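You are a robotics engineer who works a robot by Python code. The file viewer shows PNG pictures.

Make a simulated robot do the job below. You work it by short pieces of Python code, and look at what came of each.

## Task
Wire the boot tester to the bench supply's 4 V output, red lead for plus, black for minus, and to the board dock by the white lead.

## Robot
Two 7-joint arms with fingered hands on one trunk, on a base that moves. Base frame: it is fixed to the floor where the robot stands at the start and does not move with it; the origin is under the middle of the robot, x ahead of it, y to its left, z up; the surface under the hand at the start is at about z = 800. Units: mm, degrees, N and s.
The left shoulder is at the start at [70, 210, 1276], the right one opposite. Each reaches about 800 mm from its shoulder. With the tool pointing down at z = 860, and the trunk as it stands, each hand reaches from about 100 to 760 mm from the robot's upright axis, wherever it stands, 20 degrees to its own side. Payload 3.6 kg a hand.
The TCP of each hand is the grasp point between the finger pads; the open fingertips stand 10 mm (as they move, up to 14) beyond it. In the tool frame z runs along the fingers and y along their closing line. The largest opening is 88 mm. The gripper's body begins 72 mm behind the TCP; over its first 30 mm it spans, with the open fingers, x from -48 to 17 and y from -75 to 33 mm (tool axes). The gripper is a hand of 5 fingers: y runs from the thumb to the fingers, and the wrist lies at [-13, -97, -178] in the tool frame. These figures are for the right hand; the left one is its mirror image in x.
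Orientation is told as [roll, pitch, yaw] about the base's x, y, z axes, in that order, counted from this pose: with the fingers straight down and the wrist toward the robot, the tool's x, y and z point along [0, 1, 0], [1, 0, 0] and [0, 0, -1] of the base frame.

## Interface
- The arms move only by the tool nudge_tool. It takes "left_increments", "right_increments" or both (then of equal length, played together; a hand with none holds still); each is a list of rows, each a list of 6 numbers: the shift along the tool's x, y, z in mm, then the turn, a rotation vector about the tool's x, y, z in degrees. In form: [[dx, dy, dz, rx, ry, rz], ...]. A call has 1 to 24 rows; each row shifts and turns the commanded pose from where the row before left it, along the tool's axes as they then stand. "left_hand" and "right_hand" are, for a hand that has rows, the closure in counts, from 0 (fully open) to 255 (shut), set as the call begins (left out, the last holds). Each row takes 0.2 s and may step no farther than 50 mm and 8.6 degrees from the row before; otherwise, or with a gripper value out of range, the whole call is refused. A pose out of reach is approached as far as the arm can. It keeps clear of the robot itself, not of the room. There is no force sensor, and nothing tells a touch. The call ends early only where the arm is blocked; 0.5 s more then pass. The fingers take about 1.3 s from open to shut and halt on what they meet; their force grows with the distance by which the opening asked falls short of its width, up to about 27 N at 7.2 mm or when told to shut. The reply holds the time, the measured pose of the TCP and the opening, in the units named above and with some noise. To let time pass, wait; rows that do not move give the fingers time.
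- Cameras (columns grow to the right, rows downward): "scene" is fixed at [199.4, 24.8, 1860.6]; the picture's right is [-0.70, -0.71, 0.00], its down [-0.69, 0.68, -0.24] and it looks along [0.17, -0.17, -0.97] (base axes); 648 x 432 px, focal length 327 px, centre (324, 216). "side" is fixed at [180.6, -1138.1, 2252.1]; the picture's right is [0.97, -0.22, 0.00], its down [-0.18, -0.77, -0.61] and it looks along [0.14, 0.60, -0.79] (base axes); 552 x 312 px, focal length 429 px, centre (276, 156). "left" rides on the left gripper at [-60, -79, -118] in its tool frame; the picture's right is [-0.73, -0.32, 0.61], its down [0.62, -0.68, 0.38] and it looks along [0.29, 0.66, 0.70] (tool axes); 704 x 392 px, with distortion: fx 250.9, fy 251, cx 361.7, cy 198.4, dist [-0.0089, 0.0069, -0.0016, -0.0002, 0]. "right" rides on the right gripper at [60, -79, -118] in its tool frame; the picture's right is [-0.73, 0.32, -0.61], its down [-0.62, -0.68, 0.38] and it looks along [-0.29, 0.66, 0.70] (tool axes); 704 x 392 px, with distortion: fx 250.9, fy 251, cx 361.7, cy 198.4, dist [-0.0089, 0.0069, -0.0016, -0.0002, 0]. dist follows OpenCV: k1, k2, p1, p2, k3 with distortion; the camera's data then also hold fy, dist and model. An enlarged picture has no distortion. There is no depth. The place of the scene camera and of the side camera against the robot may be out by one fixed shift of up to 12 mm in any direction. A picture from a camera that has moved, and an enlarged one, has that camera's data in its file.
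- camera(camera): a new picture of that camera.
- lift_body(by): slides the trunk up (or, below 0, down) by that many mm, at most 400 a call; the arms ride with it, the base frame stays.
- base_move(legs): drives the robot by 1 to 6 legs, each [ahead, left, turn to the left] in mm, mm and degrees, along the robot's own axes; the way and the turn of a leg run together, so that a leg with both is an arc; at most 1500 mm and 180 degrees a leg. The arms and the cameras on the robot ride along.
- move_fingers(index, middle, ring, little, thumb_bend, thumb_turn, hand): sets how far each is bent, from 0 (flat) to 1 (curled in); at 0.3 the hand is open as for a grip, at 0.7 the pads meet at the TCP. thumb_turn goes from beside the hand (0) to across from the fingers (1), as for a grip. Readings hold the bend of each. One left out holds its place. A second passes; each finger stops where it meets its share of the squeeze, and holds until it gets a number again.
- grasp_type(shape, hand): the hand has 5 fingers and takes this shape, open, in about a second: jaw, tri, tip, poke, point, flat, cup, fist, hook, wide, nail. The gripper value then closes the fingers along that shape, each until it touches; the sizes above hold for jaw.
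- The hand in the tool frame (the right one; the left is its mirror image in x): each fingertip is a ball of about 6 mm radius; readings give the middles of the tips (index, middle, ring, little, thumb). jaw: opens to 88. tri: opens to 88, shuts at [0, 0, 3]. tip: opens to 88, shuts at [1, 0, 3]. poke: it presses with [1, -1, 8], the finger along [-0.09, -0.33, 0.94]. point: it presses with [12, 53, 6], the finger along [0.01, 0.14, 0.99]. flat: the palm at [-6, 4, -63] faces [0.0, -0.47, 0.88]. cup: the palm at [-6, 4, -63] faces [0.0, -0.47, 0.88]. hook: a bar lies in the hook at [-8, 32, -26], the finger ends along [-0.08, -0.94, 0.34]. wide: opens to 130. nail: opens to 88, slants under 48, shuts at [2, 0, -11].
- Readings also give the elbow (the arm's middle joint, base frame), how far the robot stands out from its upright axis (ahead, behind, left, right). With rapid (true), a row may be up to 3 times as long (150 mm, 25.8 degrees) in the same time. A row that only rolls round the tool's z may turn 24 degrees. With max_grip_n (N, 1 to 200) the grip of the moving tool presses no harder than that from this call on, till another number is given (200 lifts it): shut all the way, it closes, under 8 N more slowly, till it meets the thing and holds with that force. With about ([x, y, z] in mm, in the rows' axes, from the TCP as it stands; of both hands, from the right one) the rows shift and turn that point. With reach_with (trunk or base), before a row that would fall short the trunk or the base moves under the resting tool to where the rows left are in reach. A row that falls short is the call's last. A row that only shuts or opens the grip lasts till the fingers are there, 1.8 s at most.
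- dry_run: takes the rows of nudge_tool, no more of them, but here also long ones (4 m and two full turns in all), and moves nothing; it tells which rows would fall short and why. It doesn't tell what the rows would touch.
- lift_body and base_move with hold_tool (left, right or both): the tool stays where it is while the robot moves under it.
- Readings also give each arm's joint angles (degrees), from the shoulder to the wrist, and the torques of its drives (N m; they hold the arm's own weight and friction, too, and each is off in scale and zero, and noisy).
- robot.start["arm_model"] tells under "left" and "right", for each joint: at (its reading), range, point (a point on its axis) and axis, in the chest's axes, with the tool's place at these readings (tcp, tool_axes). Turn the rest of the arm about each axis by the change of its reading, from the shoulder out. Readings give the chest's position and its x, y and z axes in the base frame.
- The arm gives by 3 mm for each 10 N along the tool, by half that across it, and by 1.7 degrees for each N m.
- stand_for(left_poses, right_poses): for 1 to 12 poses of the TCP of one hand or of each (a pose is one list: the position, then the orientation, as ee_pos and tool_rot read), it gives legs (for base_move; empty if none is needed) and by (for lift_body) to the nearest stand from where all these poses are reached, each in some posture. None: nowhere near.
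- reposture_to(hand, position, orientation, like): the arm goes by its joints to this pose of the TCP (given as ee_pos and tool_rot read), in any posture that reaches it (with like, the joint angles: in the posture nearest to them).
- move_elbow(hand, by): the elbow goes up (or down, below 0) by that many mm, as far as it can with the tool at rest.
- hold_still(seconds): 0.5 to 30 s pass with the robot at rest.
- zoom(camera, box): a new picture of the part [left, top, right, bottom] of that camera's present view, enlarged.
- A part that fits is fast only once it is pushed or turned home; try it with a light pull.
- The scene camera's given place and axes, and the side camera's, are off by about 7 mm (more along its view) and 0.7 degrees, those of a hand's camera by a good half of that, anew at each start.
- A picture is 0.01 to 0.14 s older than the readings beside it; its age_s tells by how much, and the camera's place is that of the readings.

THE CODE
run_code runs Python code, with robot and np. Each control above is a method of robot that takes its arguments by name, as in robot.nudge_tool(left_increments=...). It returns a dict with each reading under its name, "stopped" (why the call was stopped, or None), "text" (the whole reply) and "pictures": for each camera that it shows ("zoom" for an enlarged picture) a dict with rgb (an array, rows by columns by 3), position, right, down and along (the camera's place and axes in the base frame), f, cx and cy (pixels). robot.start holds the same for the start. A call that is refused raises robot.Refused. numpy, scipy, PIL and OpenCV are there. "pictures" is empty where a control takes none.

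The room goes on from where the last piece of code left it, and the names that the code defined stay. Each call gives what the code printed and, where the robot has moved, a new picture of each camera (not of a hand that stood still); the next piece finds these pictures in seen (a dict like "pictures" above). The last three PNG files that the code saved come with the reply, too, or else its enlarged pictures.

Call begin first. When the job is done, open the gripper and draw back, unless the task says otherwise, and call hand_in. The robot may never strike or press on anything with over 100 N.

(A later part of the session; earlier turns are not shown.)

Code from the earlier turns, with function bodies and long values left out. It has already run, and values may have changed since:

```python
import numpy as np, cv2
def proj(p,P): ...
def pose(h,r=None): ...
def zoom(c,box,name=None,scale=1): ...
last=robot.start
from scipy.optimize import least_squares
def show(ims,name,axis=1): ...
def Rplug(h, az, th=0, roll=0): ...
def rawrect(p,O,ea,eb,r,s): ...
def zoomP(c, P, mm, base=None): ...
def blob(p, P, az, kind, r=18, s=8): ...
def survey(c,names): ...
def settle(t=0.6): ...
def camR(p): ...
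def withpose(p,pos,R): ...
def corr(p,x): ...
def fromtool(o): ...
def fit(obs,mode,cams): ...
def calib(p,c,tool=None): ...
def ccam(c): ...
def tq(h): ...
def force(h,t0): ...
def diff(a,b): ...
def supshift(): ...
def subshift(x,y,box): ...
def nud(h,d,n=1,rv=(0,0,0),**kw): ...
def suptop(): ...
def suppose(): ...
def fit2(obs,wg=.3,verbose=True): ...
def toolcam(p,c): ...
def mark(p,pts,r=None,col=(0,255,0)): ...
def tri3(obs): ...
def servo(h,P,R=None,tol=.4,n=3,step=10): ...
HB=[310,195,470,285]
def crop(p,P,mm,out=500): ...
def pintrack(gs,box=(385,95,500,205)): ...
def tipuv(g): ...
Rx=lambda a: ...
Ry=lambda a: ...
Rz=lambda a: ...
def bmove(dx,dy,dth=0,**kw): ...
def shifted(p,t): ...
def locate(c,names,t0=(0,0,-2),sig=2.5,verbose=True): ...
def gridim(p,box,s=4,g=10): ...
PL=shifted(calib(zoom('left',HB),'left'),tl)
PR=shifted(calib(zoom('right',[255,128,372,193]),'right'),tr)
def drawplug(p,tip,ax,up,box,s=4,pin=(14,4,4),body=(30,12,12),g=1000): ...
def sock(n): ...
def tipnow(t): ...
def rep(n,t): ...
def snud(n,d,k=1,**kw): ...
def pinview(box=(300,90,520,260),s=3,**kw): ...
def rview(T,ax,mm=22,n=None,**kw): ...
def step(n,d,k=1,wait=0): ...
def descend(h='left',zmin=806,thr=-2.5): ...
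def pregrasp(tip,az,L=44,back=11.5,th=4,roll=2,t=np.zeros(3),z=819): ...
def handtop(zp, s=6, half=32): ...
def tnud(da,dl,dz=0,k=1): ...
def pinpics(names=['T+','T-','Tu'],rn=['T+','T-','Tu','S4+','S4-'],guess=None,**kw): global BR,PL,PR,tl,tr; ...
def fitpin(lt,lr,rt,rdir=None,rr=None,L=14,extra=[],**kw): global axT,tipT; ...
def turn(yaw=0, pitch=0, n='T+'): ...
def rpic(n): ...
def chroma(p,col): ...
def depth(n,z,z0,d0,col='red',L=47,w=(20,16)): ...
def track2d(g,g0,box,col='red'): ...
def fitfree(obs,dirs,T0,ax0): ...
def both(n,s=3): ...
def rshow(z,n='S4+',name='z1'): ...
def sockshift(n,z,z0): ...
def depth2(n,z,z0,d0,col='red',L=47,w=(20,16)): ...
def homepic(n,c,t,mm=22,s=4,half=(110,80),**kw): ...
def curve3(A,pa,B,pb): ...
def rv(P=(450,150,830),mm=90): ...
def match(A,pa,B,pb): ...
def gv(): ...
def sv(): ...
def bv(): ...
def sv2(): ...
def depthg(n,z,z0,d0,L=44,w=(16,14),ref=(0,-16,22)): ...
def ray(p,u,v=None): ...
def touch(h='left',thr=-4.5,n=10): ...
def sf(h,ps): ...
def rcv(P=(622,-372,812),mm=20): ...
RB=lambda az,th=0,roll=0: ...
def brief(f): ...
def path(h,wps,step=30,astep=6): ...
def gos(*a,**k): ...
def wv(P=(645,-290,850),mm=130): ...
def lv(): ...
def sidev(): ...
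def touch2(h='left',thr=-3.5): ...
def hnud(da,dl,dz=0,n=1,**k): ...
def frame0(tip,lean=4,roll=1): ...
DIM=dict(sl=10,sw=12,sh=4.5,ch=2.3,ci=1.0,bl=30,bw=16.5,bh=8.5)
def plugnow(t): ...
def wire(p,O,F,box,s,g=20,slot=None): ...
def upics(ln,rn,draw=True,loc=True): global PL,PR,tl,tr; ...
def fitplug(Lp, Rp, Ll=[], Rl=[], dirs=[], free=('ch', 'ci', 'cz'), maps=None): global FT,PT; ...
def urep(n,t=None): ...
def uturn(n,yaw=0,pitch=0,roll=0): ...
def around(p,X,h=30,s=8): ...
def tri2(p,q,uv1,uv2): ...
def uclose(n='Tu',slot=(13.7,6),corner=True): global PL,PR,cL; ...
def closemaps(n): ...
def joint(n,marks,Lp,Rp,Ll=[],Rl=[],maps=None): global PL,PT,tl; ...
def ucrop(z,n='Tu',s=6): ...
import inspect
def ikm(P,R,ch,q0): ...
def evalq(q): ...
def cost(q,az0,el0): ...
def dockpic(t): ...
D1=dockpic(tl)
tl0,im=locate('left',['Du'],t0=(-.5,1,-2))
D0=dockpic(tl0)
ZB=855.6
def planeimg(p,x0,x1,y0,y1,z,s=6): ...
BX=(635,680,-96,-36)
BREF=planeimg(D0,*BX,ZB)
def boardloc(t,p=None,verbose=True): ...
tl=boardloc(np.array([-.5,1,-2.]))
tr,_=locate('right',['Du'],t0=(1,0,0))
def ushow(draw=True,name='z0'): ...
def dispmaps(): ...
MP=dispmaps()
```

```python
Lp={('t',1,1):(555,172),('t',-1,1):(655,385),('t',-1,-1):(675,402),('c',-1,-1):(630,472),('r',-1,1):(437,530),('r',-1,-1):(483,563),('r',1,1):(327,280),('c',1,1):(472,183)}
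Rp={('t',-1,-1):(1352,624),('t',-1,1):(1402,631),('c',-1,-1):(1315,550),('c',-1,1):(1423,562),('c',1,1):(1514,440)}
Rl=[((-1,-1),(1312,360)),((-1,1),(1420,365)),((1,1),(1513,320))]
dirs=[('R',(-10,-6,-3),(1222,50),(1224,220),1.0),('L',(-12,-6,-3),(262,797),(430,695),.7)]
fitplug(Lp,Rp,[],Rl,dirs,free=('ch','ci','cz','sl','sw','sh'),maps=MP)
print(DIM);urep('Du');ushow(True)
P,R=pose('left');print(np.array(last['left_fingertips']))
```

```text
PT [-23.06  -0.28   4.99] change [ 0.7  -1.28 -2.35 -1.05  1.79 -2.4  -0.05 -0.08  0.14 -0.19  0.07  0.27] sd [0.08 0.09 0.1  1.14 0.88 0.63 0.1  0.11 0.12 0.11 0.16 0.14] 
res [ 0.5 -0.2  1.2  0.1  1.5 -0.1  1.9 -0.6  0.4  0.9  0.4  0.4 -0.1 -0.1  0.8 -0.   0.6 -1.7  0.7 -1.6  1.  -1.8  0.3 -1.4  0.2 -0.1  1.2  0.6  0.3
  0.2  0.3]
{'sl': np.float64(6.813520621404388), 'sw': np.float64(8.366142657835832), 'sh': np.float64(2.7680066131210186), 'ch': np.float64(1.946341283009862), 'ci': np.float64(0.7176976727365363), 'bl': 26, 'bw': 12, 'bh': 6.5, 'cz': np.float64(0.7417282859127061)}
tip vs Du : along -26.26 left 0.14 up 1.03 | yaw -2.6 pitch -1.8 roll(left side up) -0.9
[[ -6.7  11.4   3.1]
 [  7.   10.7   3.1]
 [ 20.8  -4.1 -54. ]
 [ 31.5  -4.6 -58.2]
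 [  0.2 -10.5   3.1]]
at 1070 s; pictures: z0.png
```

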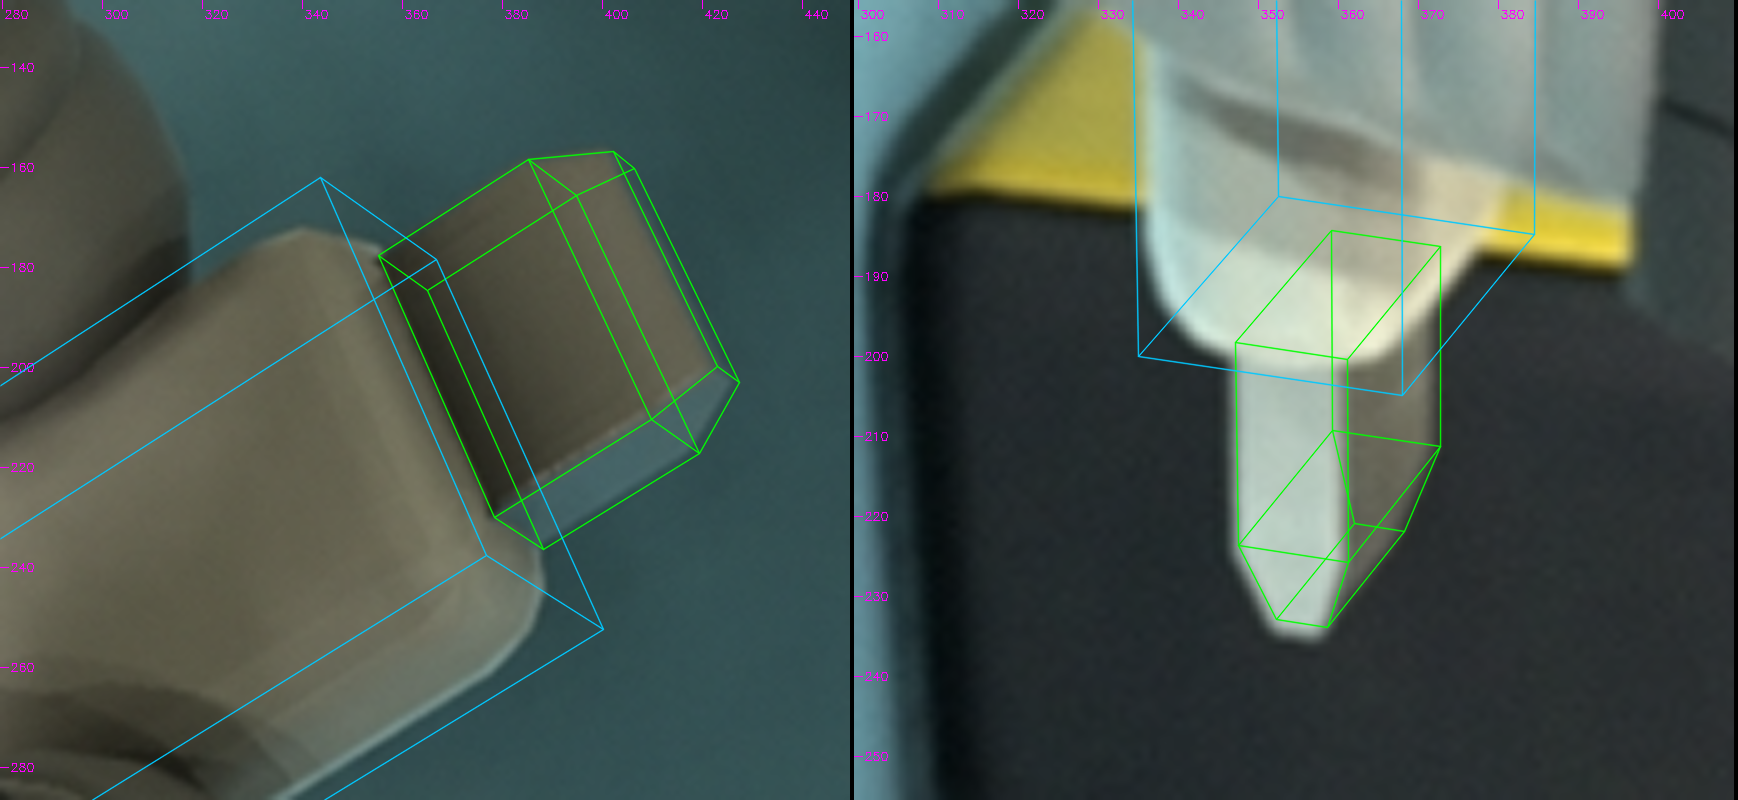

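```python
uturn('Du',yaw=2.6,pitch=1.6,roll=.8)
snud('Du',[18,0,-.8],4);settle(1)
def dclose():
    global tl,PL,PR
    tl=boardloc(tl);S,a=sock('Du');O,F=plugnow(tl);PL=shifted(calib(zoom('left',HB),'left'),tl);PR=rpic('Du')
    u,v=proj(PR,S-a*4).astype(int);x,y=proj(PL,O-F[:,0]*7).astype(int)
    show([wire(PL,O,F,(x-90,y-80,x+80,y+80),5,slot=('Du',10,3.8)),wire(PR,O,F,(u-60,v-50,u+50,v+50),8,10,slot=('Du',10,3.8))],'z0')
    show([wire(PL,None,F,(x-90,y-80,x+80,y+80),5),wire(PR,None,F,(u-60,v-50,u+50,v+50),8,10)],'z1')
    return urep('Du')
dclose();MP=closemaps('Du')
```

```text
board: n 15 offset [-1.27  0.99 -3.38] rms 0.34
tip vs Du : along -8.46 left -0.51 up 0.47 | yaw 0.1 pitch -0.3 roll(left side up) 0.1
at 1073 s; pictures: scene, left, side, z0.png, z1.png
```

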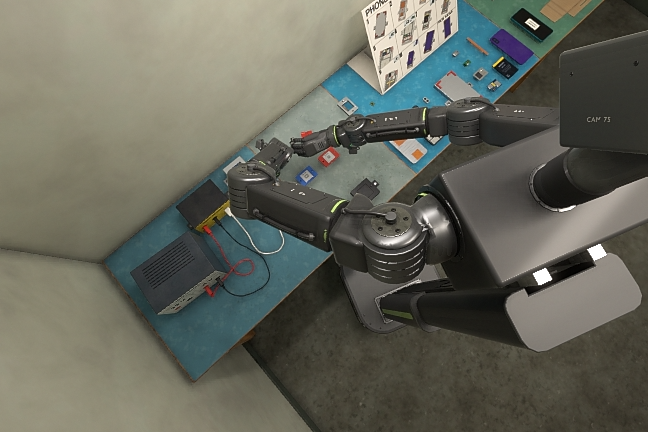

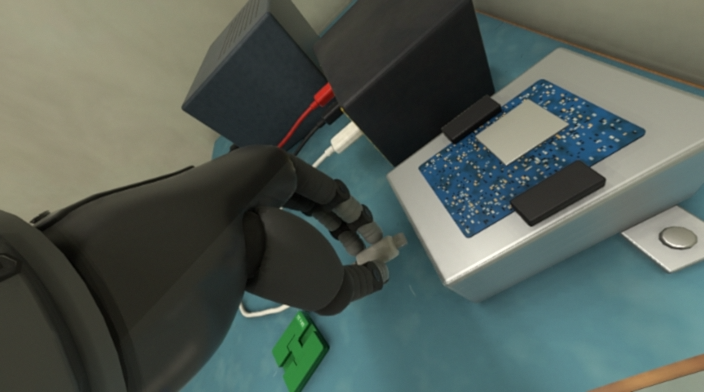

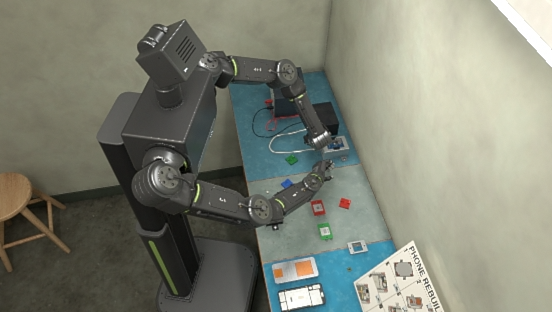

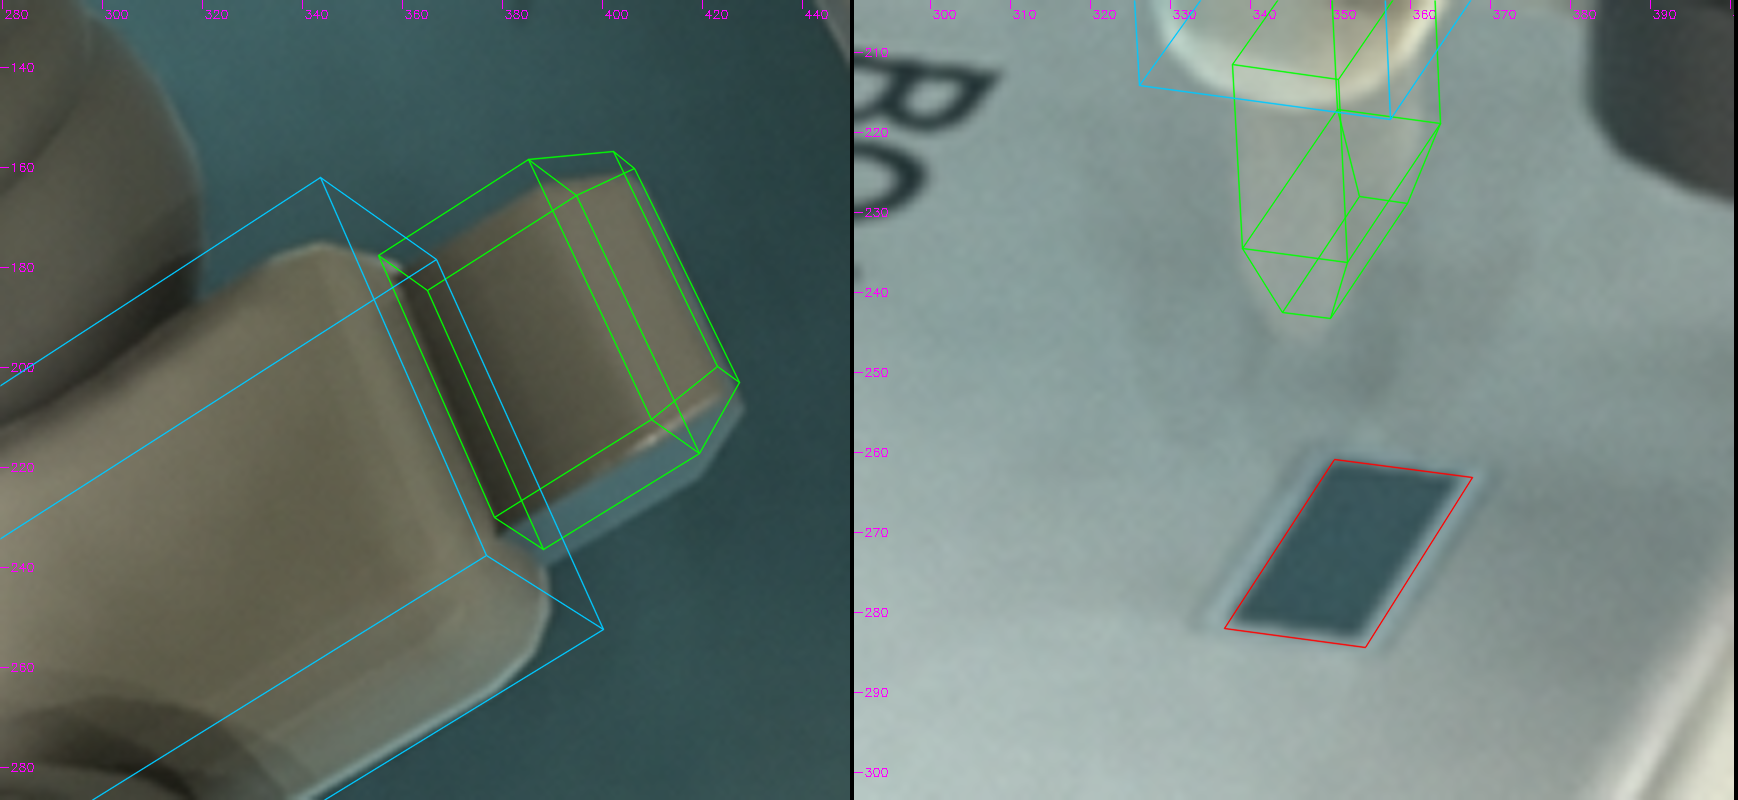

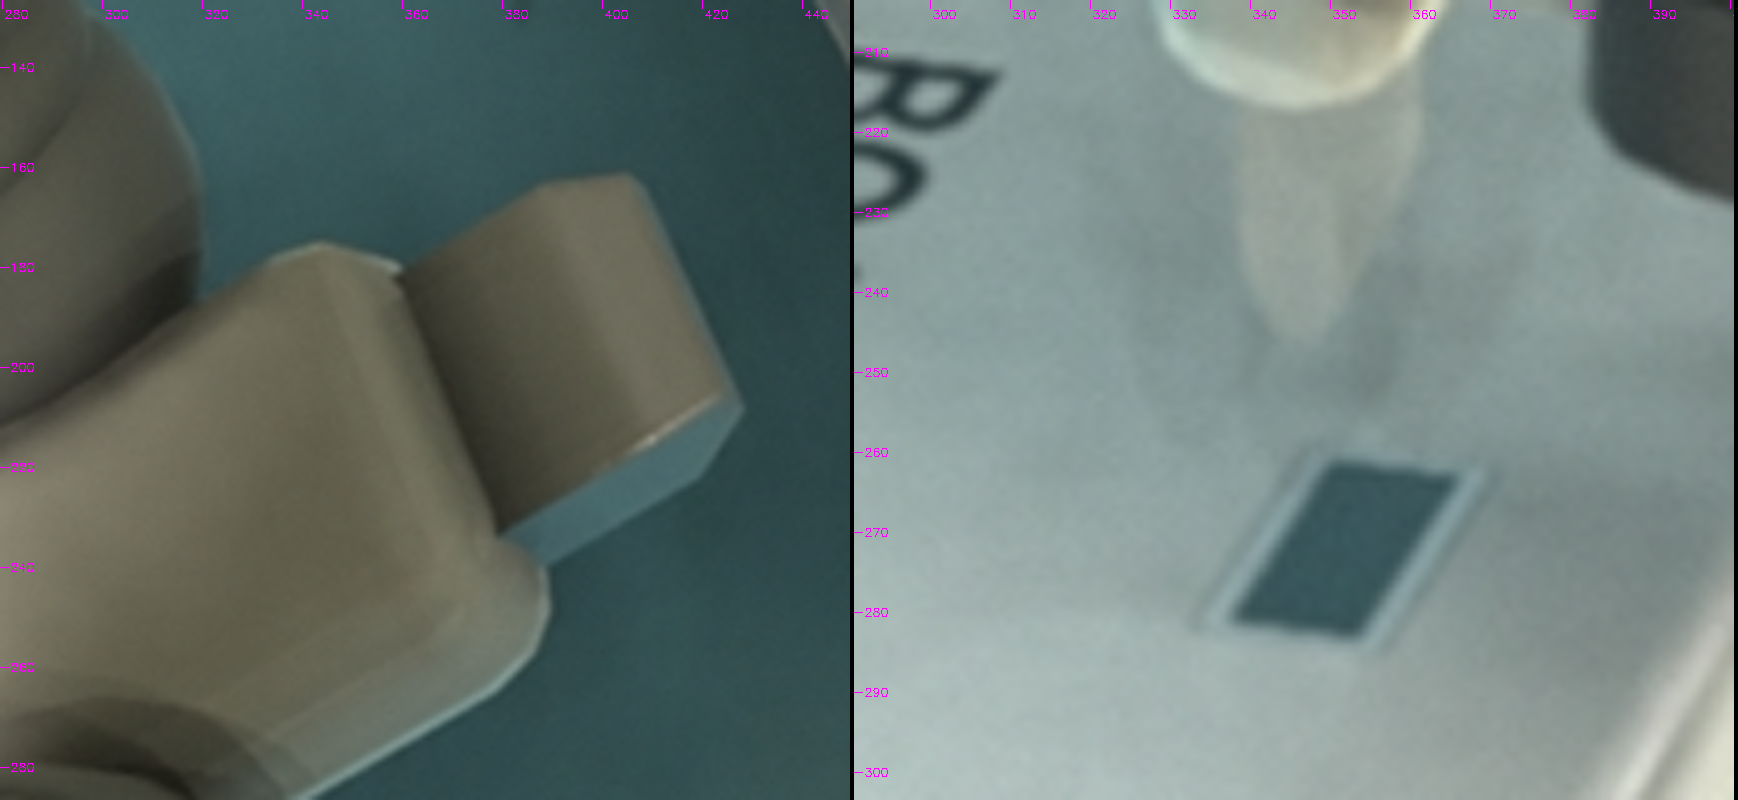

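```python
def boardloc(t,p=None,verbose=True):
    p=dockpic(t) if p is None else p
    dt=np.zeros(3)
    for it in range(2):
        q=shifted(p,dt);im=planeimg(q,*BX,ZB);g=lambda a:cv2.GaussianBlur(a[...,0].astype('f4'),(0,0),1.2);A,B=g(BREF),g(im);obs=[]
        for x in (647,652,657):
            for y in (-80,-73,-66,-59,-52):
                i,j=int((y-BX[2])*6),int((x-BX[0])*6);h=24;m=20
                c=cv2.matchTemplate(B[i-h-m:i+h+m,j-h-m:j+h+m],A[i-h:i+h,j-h:j+h],cv2.TM_CCOEFF_NORMED);a,b=np.unravel_index(c.argmax(),c.shape)
                if c.max()<.7 or not(0<a<2*m and 0<b<2*m): continue
                fa=(c[a-1,b]-c[a+1,b])/(2*(c[a-1,b]-2*c[a,b]+c[a+1,b]));fb=(c[a,b-1]-c[a,b+1])/(2*(c[a,b-1]-2*c[a,b]+c[a,b+1]))
                X=np.array([x,y,ZB]);obs.append((X,proj(q,X+[(b+fb-m)/6,(a+fa-m)/6,0])))
        s=least_squares(lambda d:np.r_[np.concatenate([(proj(shifted(p,d),X)-uv)*np.linalg.norm(X-p['position'])/p['f']/.06 for X,uv in obs]),d/1.0],dt,loss='soft_l1');dt=s.x
    globals()['BIM']=im
    if verbose: print('board: n',len(obs),'offset',(t+dt).round(2),'rms %.2f'%(np.sqrt(np.mean(s.fun[:-3]**2))*.06))
    if verbose==2: print((s.fun[:-3]*.06).round(2))
    return t+dt
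tl_old=tl.copy();tl=boardloc(tl,verbose=2);PL=shifted(PL,tl-tl_old)
Lp={('t',1,1):(632,175),('t',-1,1):(724,392),('t',-1,-1):(744,408),('c',-1,-1):(700,478),('r',-1,1):(497,533),('r',-1,-1):(547,566),('r',1,1):(402,272),('c',1,1):(544,184)}
Rp={('t',-1,-1):(1282,337),('t',-1,1):(1326,345),('c',-1,-1):(1240,265),('c',1,1):(1424,138)}
Rl=[((-1,-1),(1238,130))]
dirs=[('L',(-12,-6,-3),(310,797),(490,695),.7)]
fitplug(Lp,Rp,[],Rl,dirs,free=(),maps=MP);urep('Du')
show([cv2.resize(BREF,None,fx=2,fy=2),cv2.resize(BIM,None,fx=2,fy=2)],'z1')
```

```text
board: n 15 offset [-1.13  1.09 -3.33] rms 0.62
[-0.45  0.28 -0.32  0.24 -0.35  0.43  0.67  2.17 -1.89 -1.44 -0.03 -0.04  0.02 -0.04  0.07 -0.03  0.07 -0.03  0.11 -0.02 -0.05 -0.03 -0.01 -0.03
  0.    0.01  0.05 -0.    0.07  0.01]
PT [-23.08  -1.13   4.96] change [-0.02 -0.85 -0.03 -2.01 -0.34 -1.89] sd [0.05 0.08 0.11 1.13 1.52 0.78] 
res [-0.  -0.2  0.2 -0.1  0.7  0.2  0.7 -0.5  0.1  0.2 -0.3  0.1 -0.7  0.7  1.1 -0.1 -0.2 -1.2  0.5 -1.5  0.8 -0.4  0.1  1.2  0.2  0.4]
tip vs Du : along -8.27 left -1.26 up 0.53 | yaw -1.8 pitch 0.1 roll(left side up) -1.9
at 1073 s; pictures: z1.png
```

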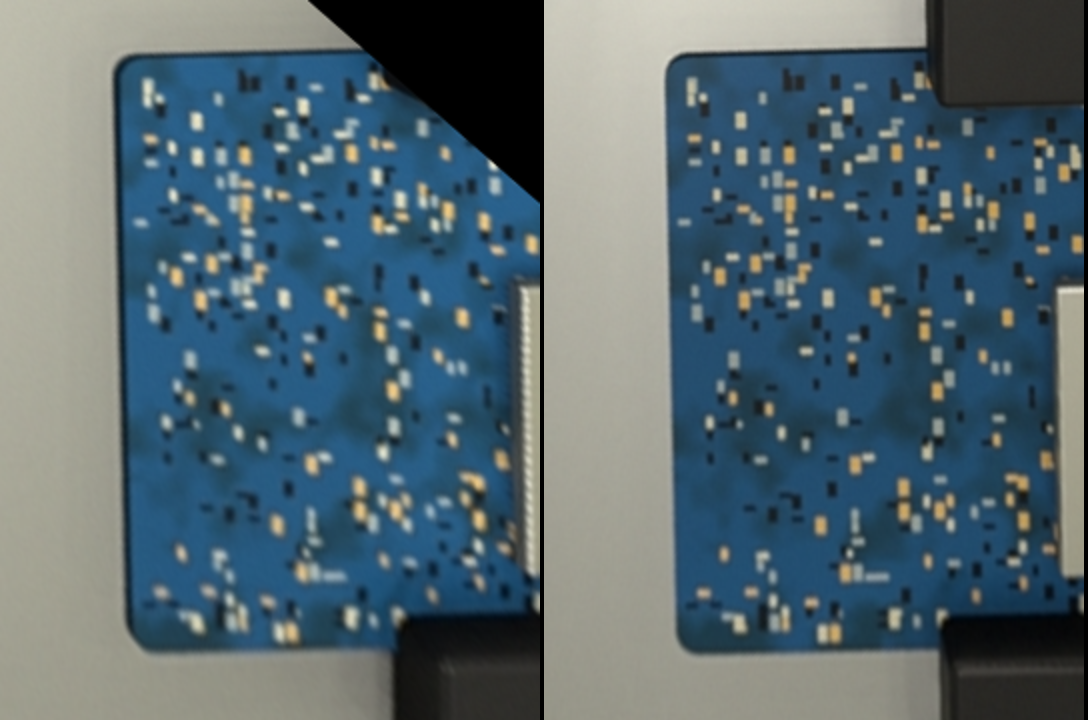

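```python
src=inspect.getsource(boardloc).replace('(647,652,657)','(651,657,663)');exec(src)
uturn('Du',yaw=1.6,roll=1.0)
snud('Du',[3.3,1.2,-.5],2);settle(1)
dclose();MP=closemaps('Du');print(np.array(last['left_fingertips'])[[0,1,4]])
```

```text
board: n 15 offset [-0.78  0.42 -2.26] rms 0.02
tip vs Du : along -4.65 left 0.45 up -0.77 | yaw 0.0 pitch 0.1 roll(left side up) -1.1
[[ -7.3  11.1   3.5]
 [  7.   12.5   3.4]
 [ -0.3 -12.4   3.2]]
at 1076 s; pictures: scene, left, side, z0.png, z1.png
```

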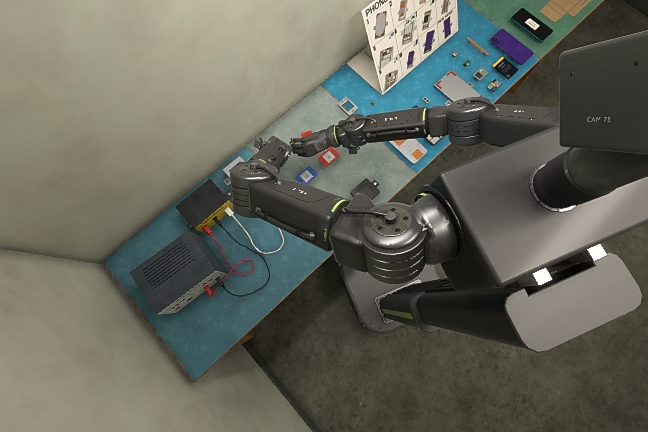

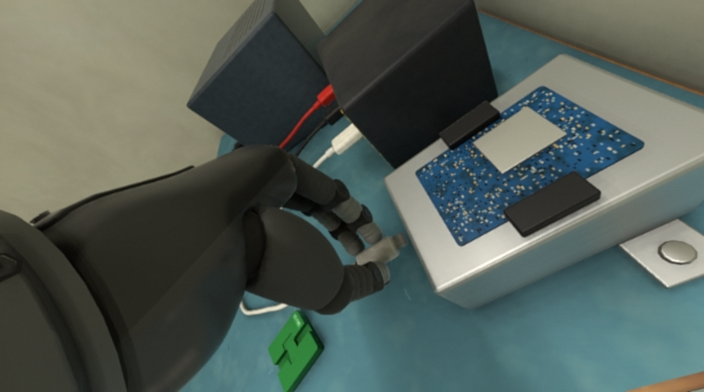

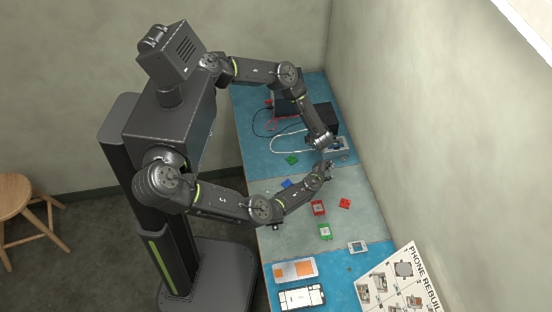

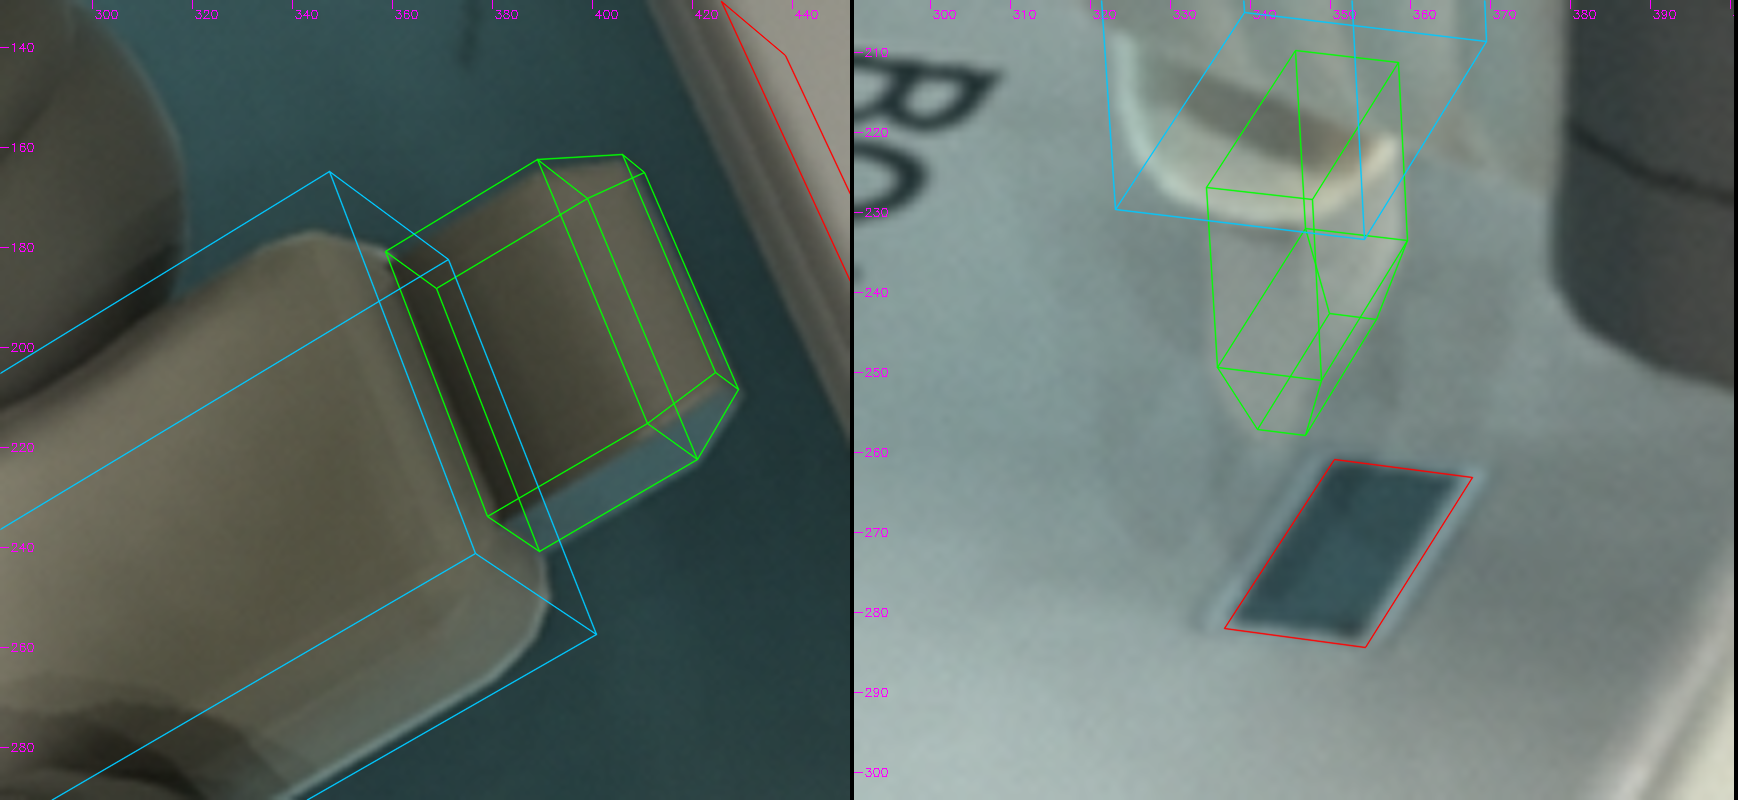

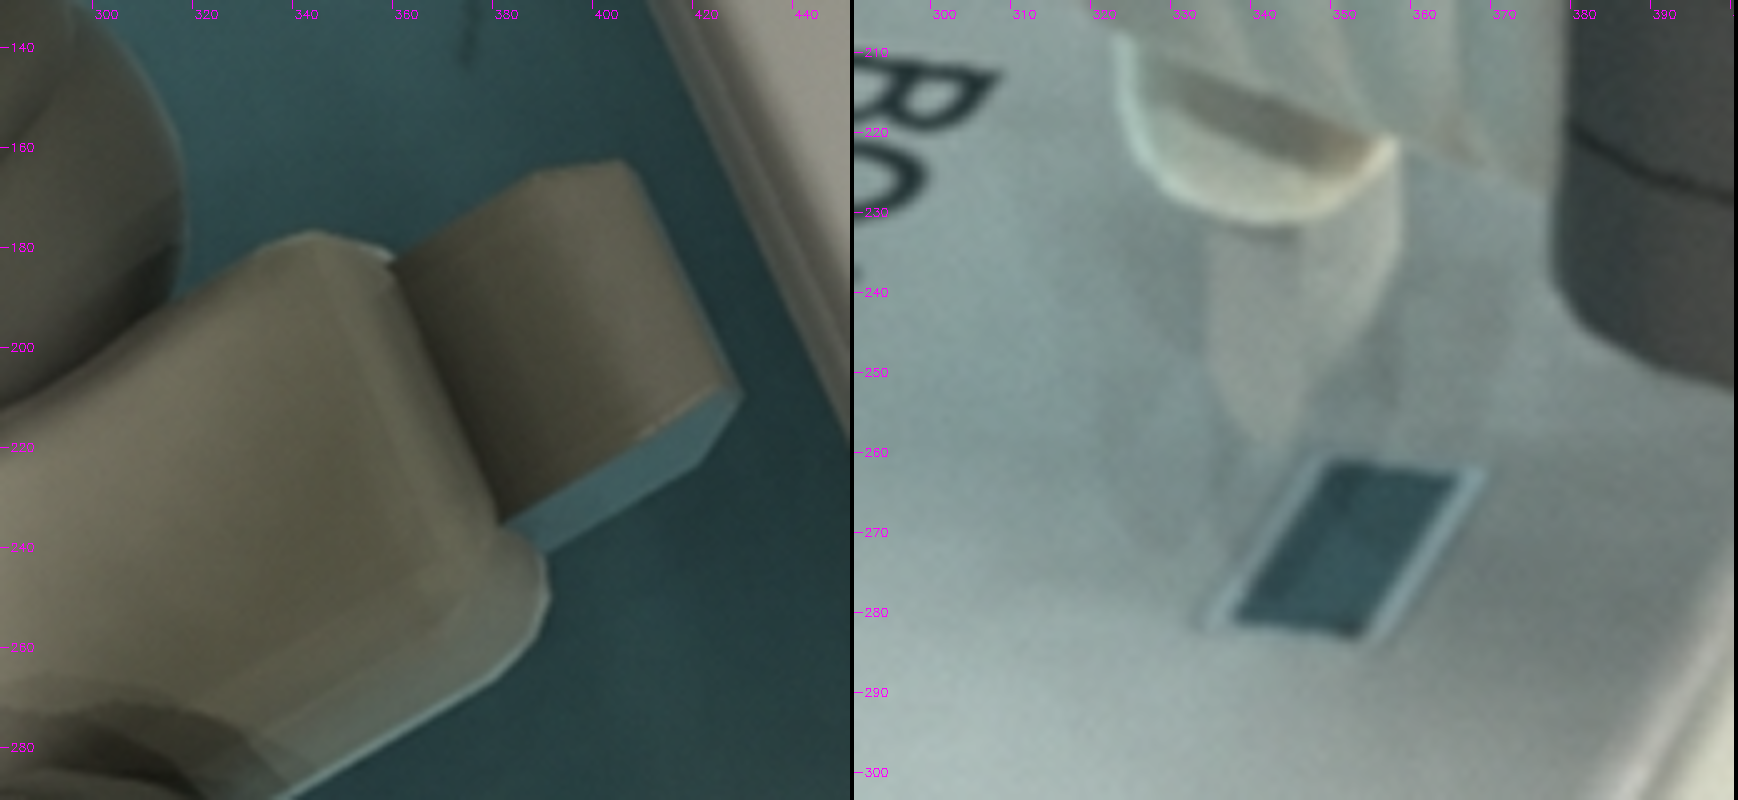

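```python
snud('Du',[3,-.1,.8],2);settle(1)
t0=tq('left')
dclose();MP=closemaps('Du');print(np.array(last['left_fingertips'])[[0,1,4]])
```

```text
board: n 15 offset [-0.4   0.05 -3.02] rms 0.02
tip vs Du : along -1.76 left -0.04 up -0.13 | yaw 0.0 pitch 0.1 roll(left side up) -1.1
[[ -6.9  11.1   3.5]
 [  8.5  10.6   3.9]
 [ -0.7 -11.1   3.1]]
at 1078 s; pictures: scene, side, z0.png, z1.png
```

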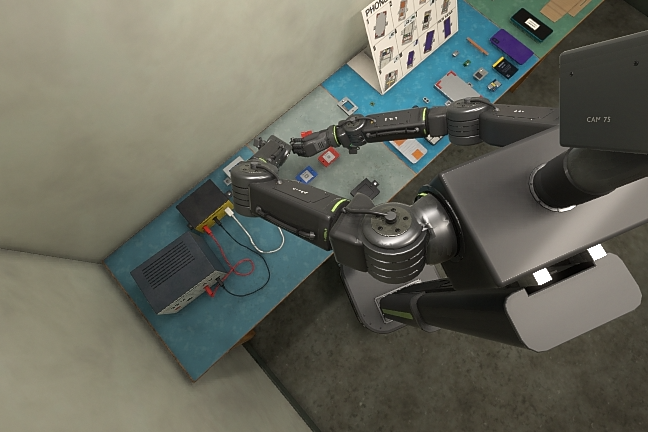

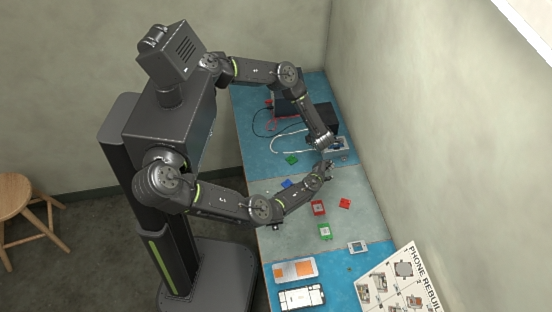

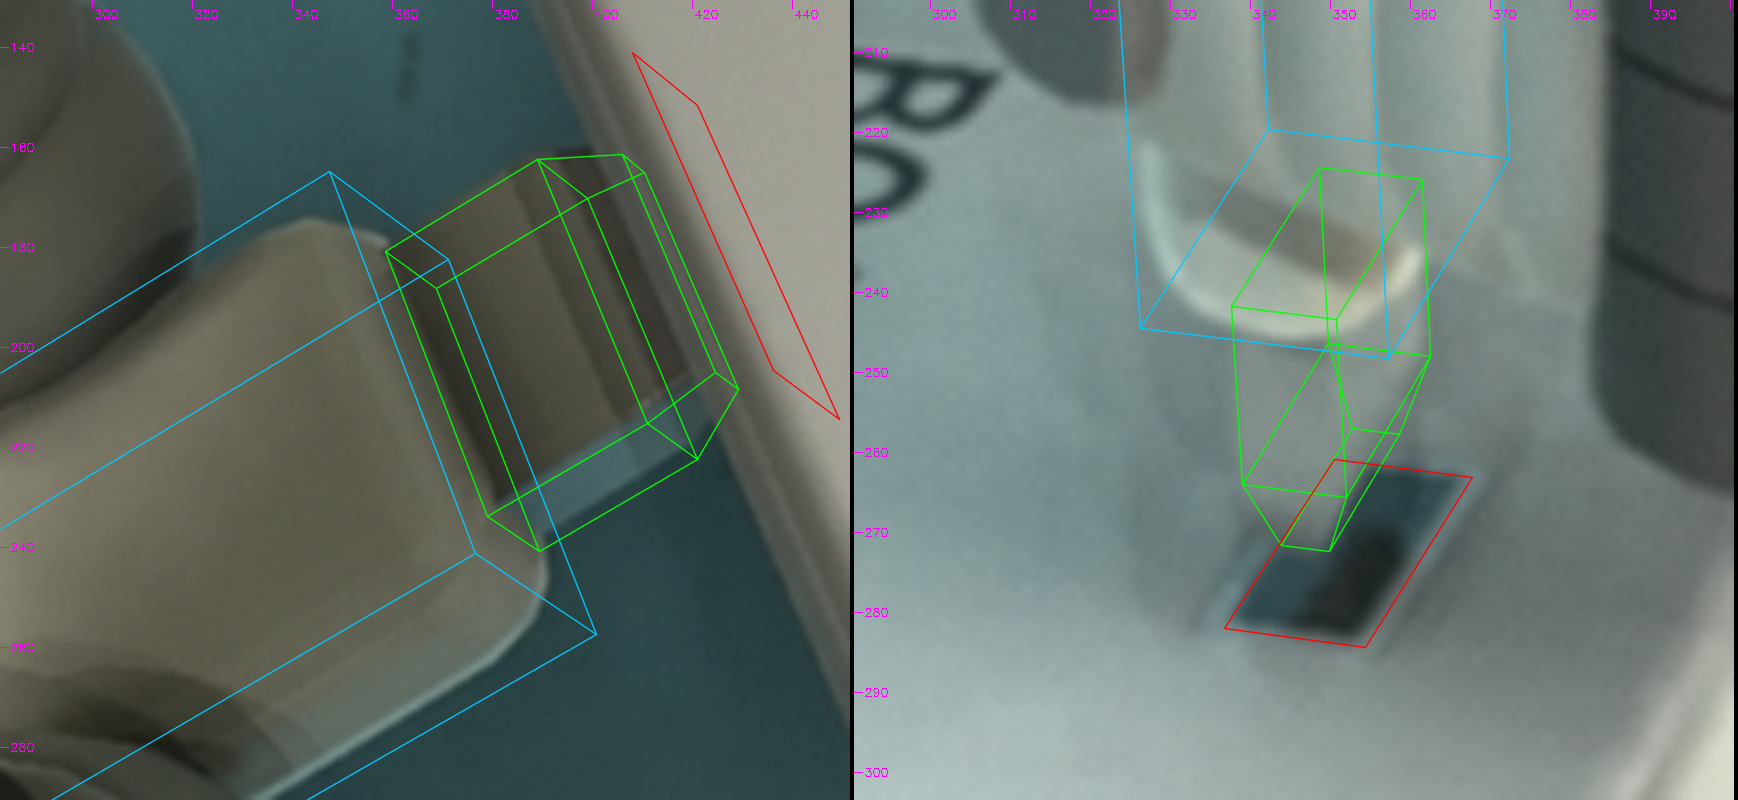

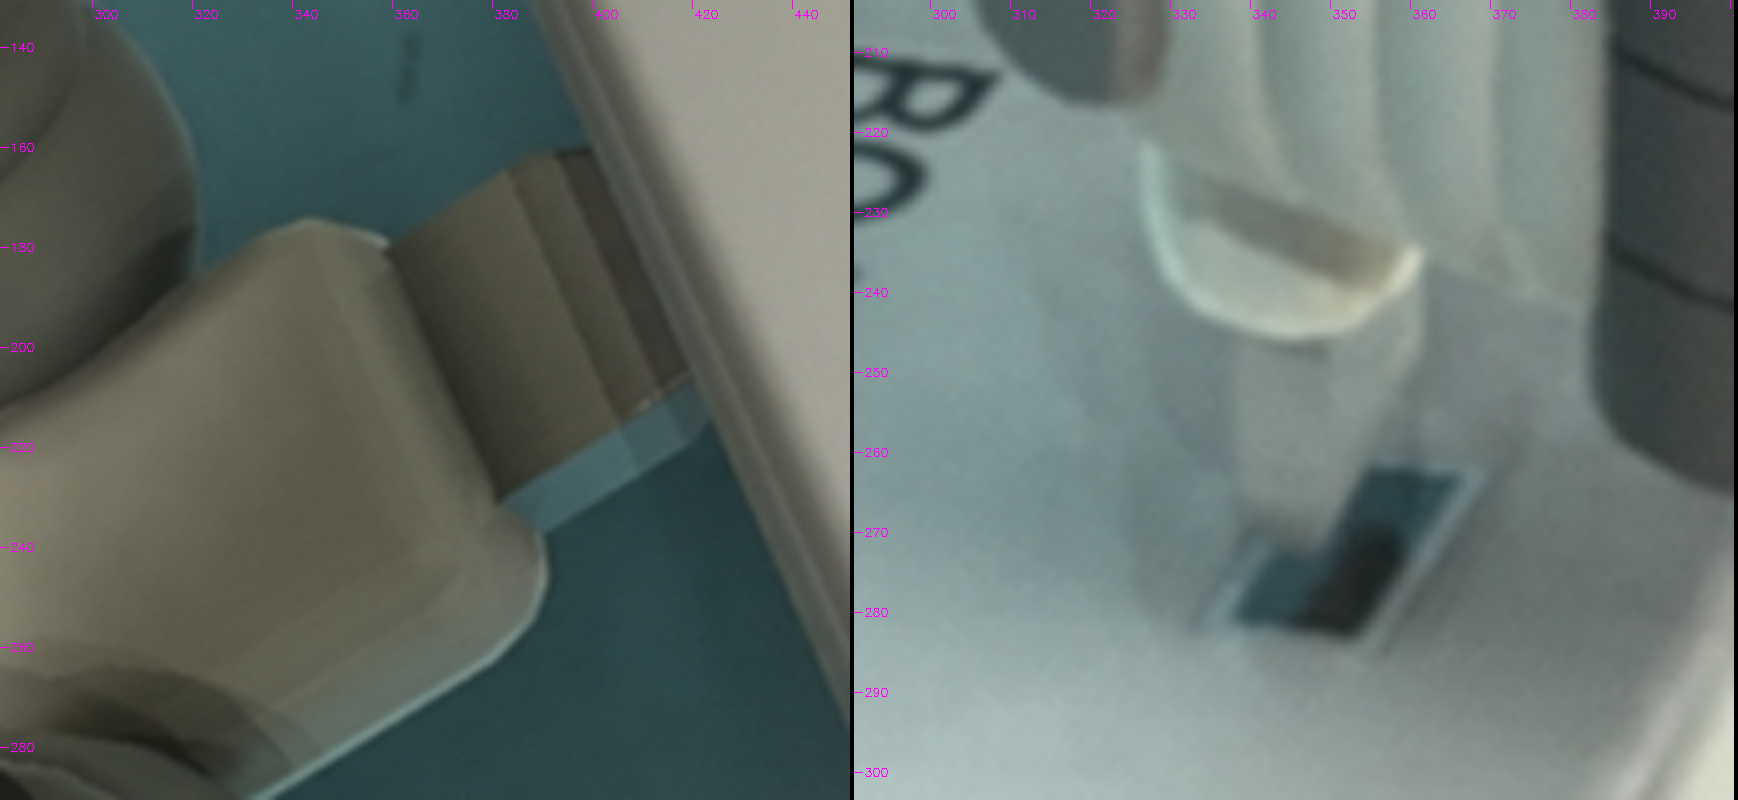

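```python
def dcrop(s=5):
    z=rpic('Du');S,a=sock('Du');u,v=proj(z,S).astype(int);globals()['ZR']=z
    return cv2.resize(z['rgb'][v-65:v+25,u-40:u+45],None,fx=s,fy=s,interpolation=cv2.INTER_CUBIC)
def lcrop(): return cv2.resize(zoom('left',HB)['rgb'][110:290,230:440],None,fx=425/210,fy=425/210)
ims=[];il=[]
for i,d in enumerate([[1.6,-.2,.1],[1.5,0,0],[1.4,0,0]]):
    f=step('Du',d,1,.5);ims.append(dcrop());il.append(lcrop());tl=boardloc(tl);urep('Du')
    if abs(f)>3: break
show([np.hstack(ims),np.hstack(il)],'z0',0)
```

```text
[603.4 -68.1 849.1] F [ 1.84 -0.17  0.04] tips [ -6.9  10.5   2.6   7.9  11.2   3.    0.2 -10.7   2.2]
board: n 15 offset [-0.54  2.19 -3.17] rms 0.03
tip vs Du : along -0.19 left -0.06 up 0.41 | yaw 0.0 pitch 0.1 roll(left side up) -1.1
[604.1 -67.1 848.9] F [ 2.56 -0.45 -0.34] tips [ -7.   12.3   3.8   6.8  12.8   2.7  -1.5 -10.9   3.5]
board: n 15 offset [-0.18  1.33 -3.01] rms 0.02
tip vs Du : along 0.87 left 0.11 up 0.38 | yaw 0.0 pitch 0.1 roll(left side up) -1.1
[605.9 -67.4 848.7] F [ 2.28 -0.45 -0.27] tips [ -6.6   9.8   3.7   6.8  11.8   3.1  -0.6 -10.8   1.7]
board: n 15 offset [-0.68  1.89 -2.85] rms 0.03
tip vs Du : along 2.16 left 0.40 up 0.34 | yaw 0.0 pitch 0.1 roll(left side up) -1.1
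at 1082 s; pictures: scene, left, side, z0.png
```

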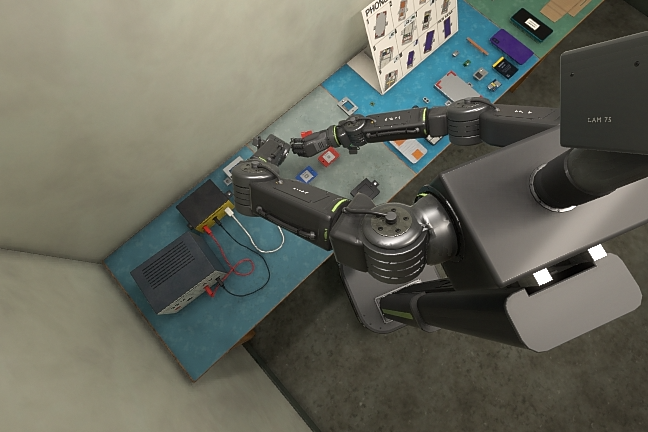

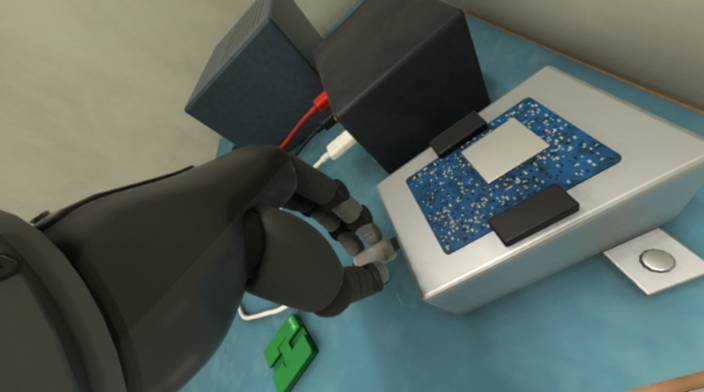

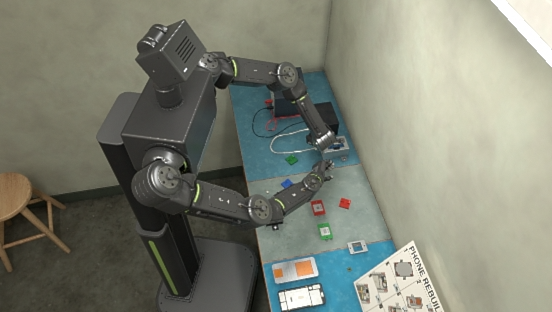

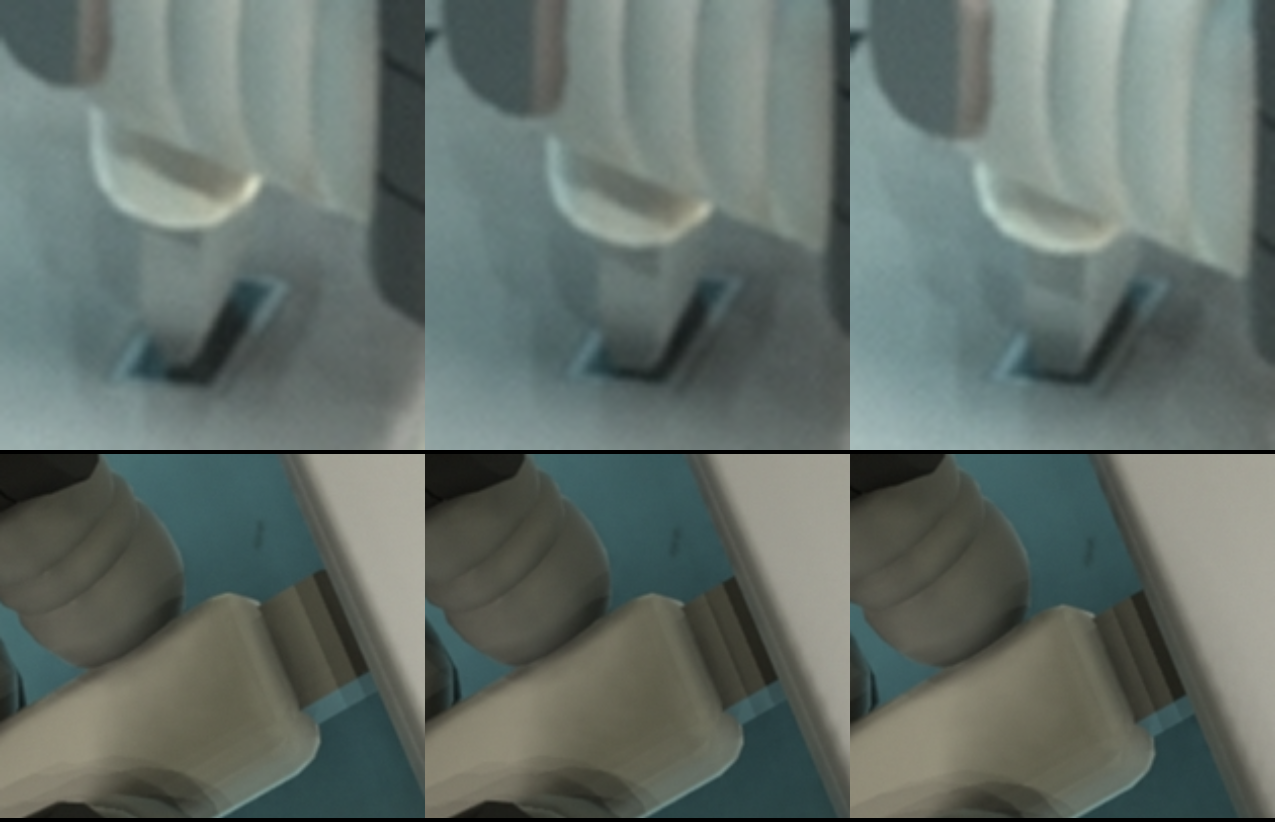

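```python
dclose();MP=closemaps('Du')
S,a=sock('Du');zz=[shifted(calib(zoomP('right',S-a*20,25),'right'),tr) for i in range(6)]
u,v=proj(zz[0],S).astype(int);m=np.mean([z['rgb'][v-40:v+22,u-30:u+32].astype('f4') for z in zz],0)
m=np.clip((m-30)*2.0,0,255).astype('u1');show([cv2.resize(m,None,fx=12,fy=12,interpolation=cv2.INTER_CUBIC)],'z2')
```

```text
board: n 15 offset [-0.68  1.89 -2.85] rms 0.03
tip vs Du : along 2.16 left 0.40 up 0.33 | yaw 0.0 pitch 0.1 roll(left side up) -1.1
at 1082 s; pictures: z0.png, z1.png, z2.png
```

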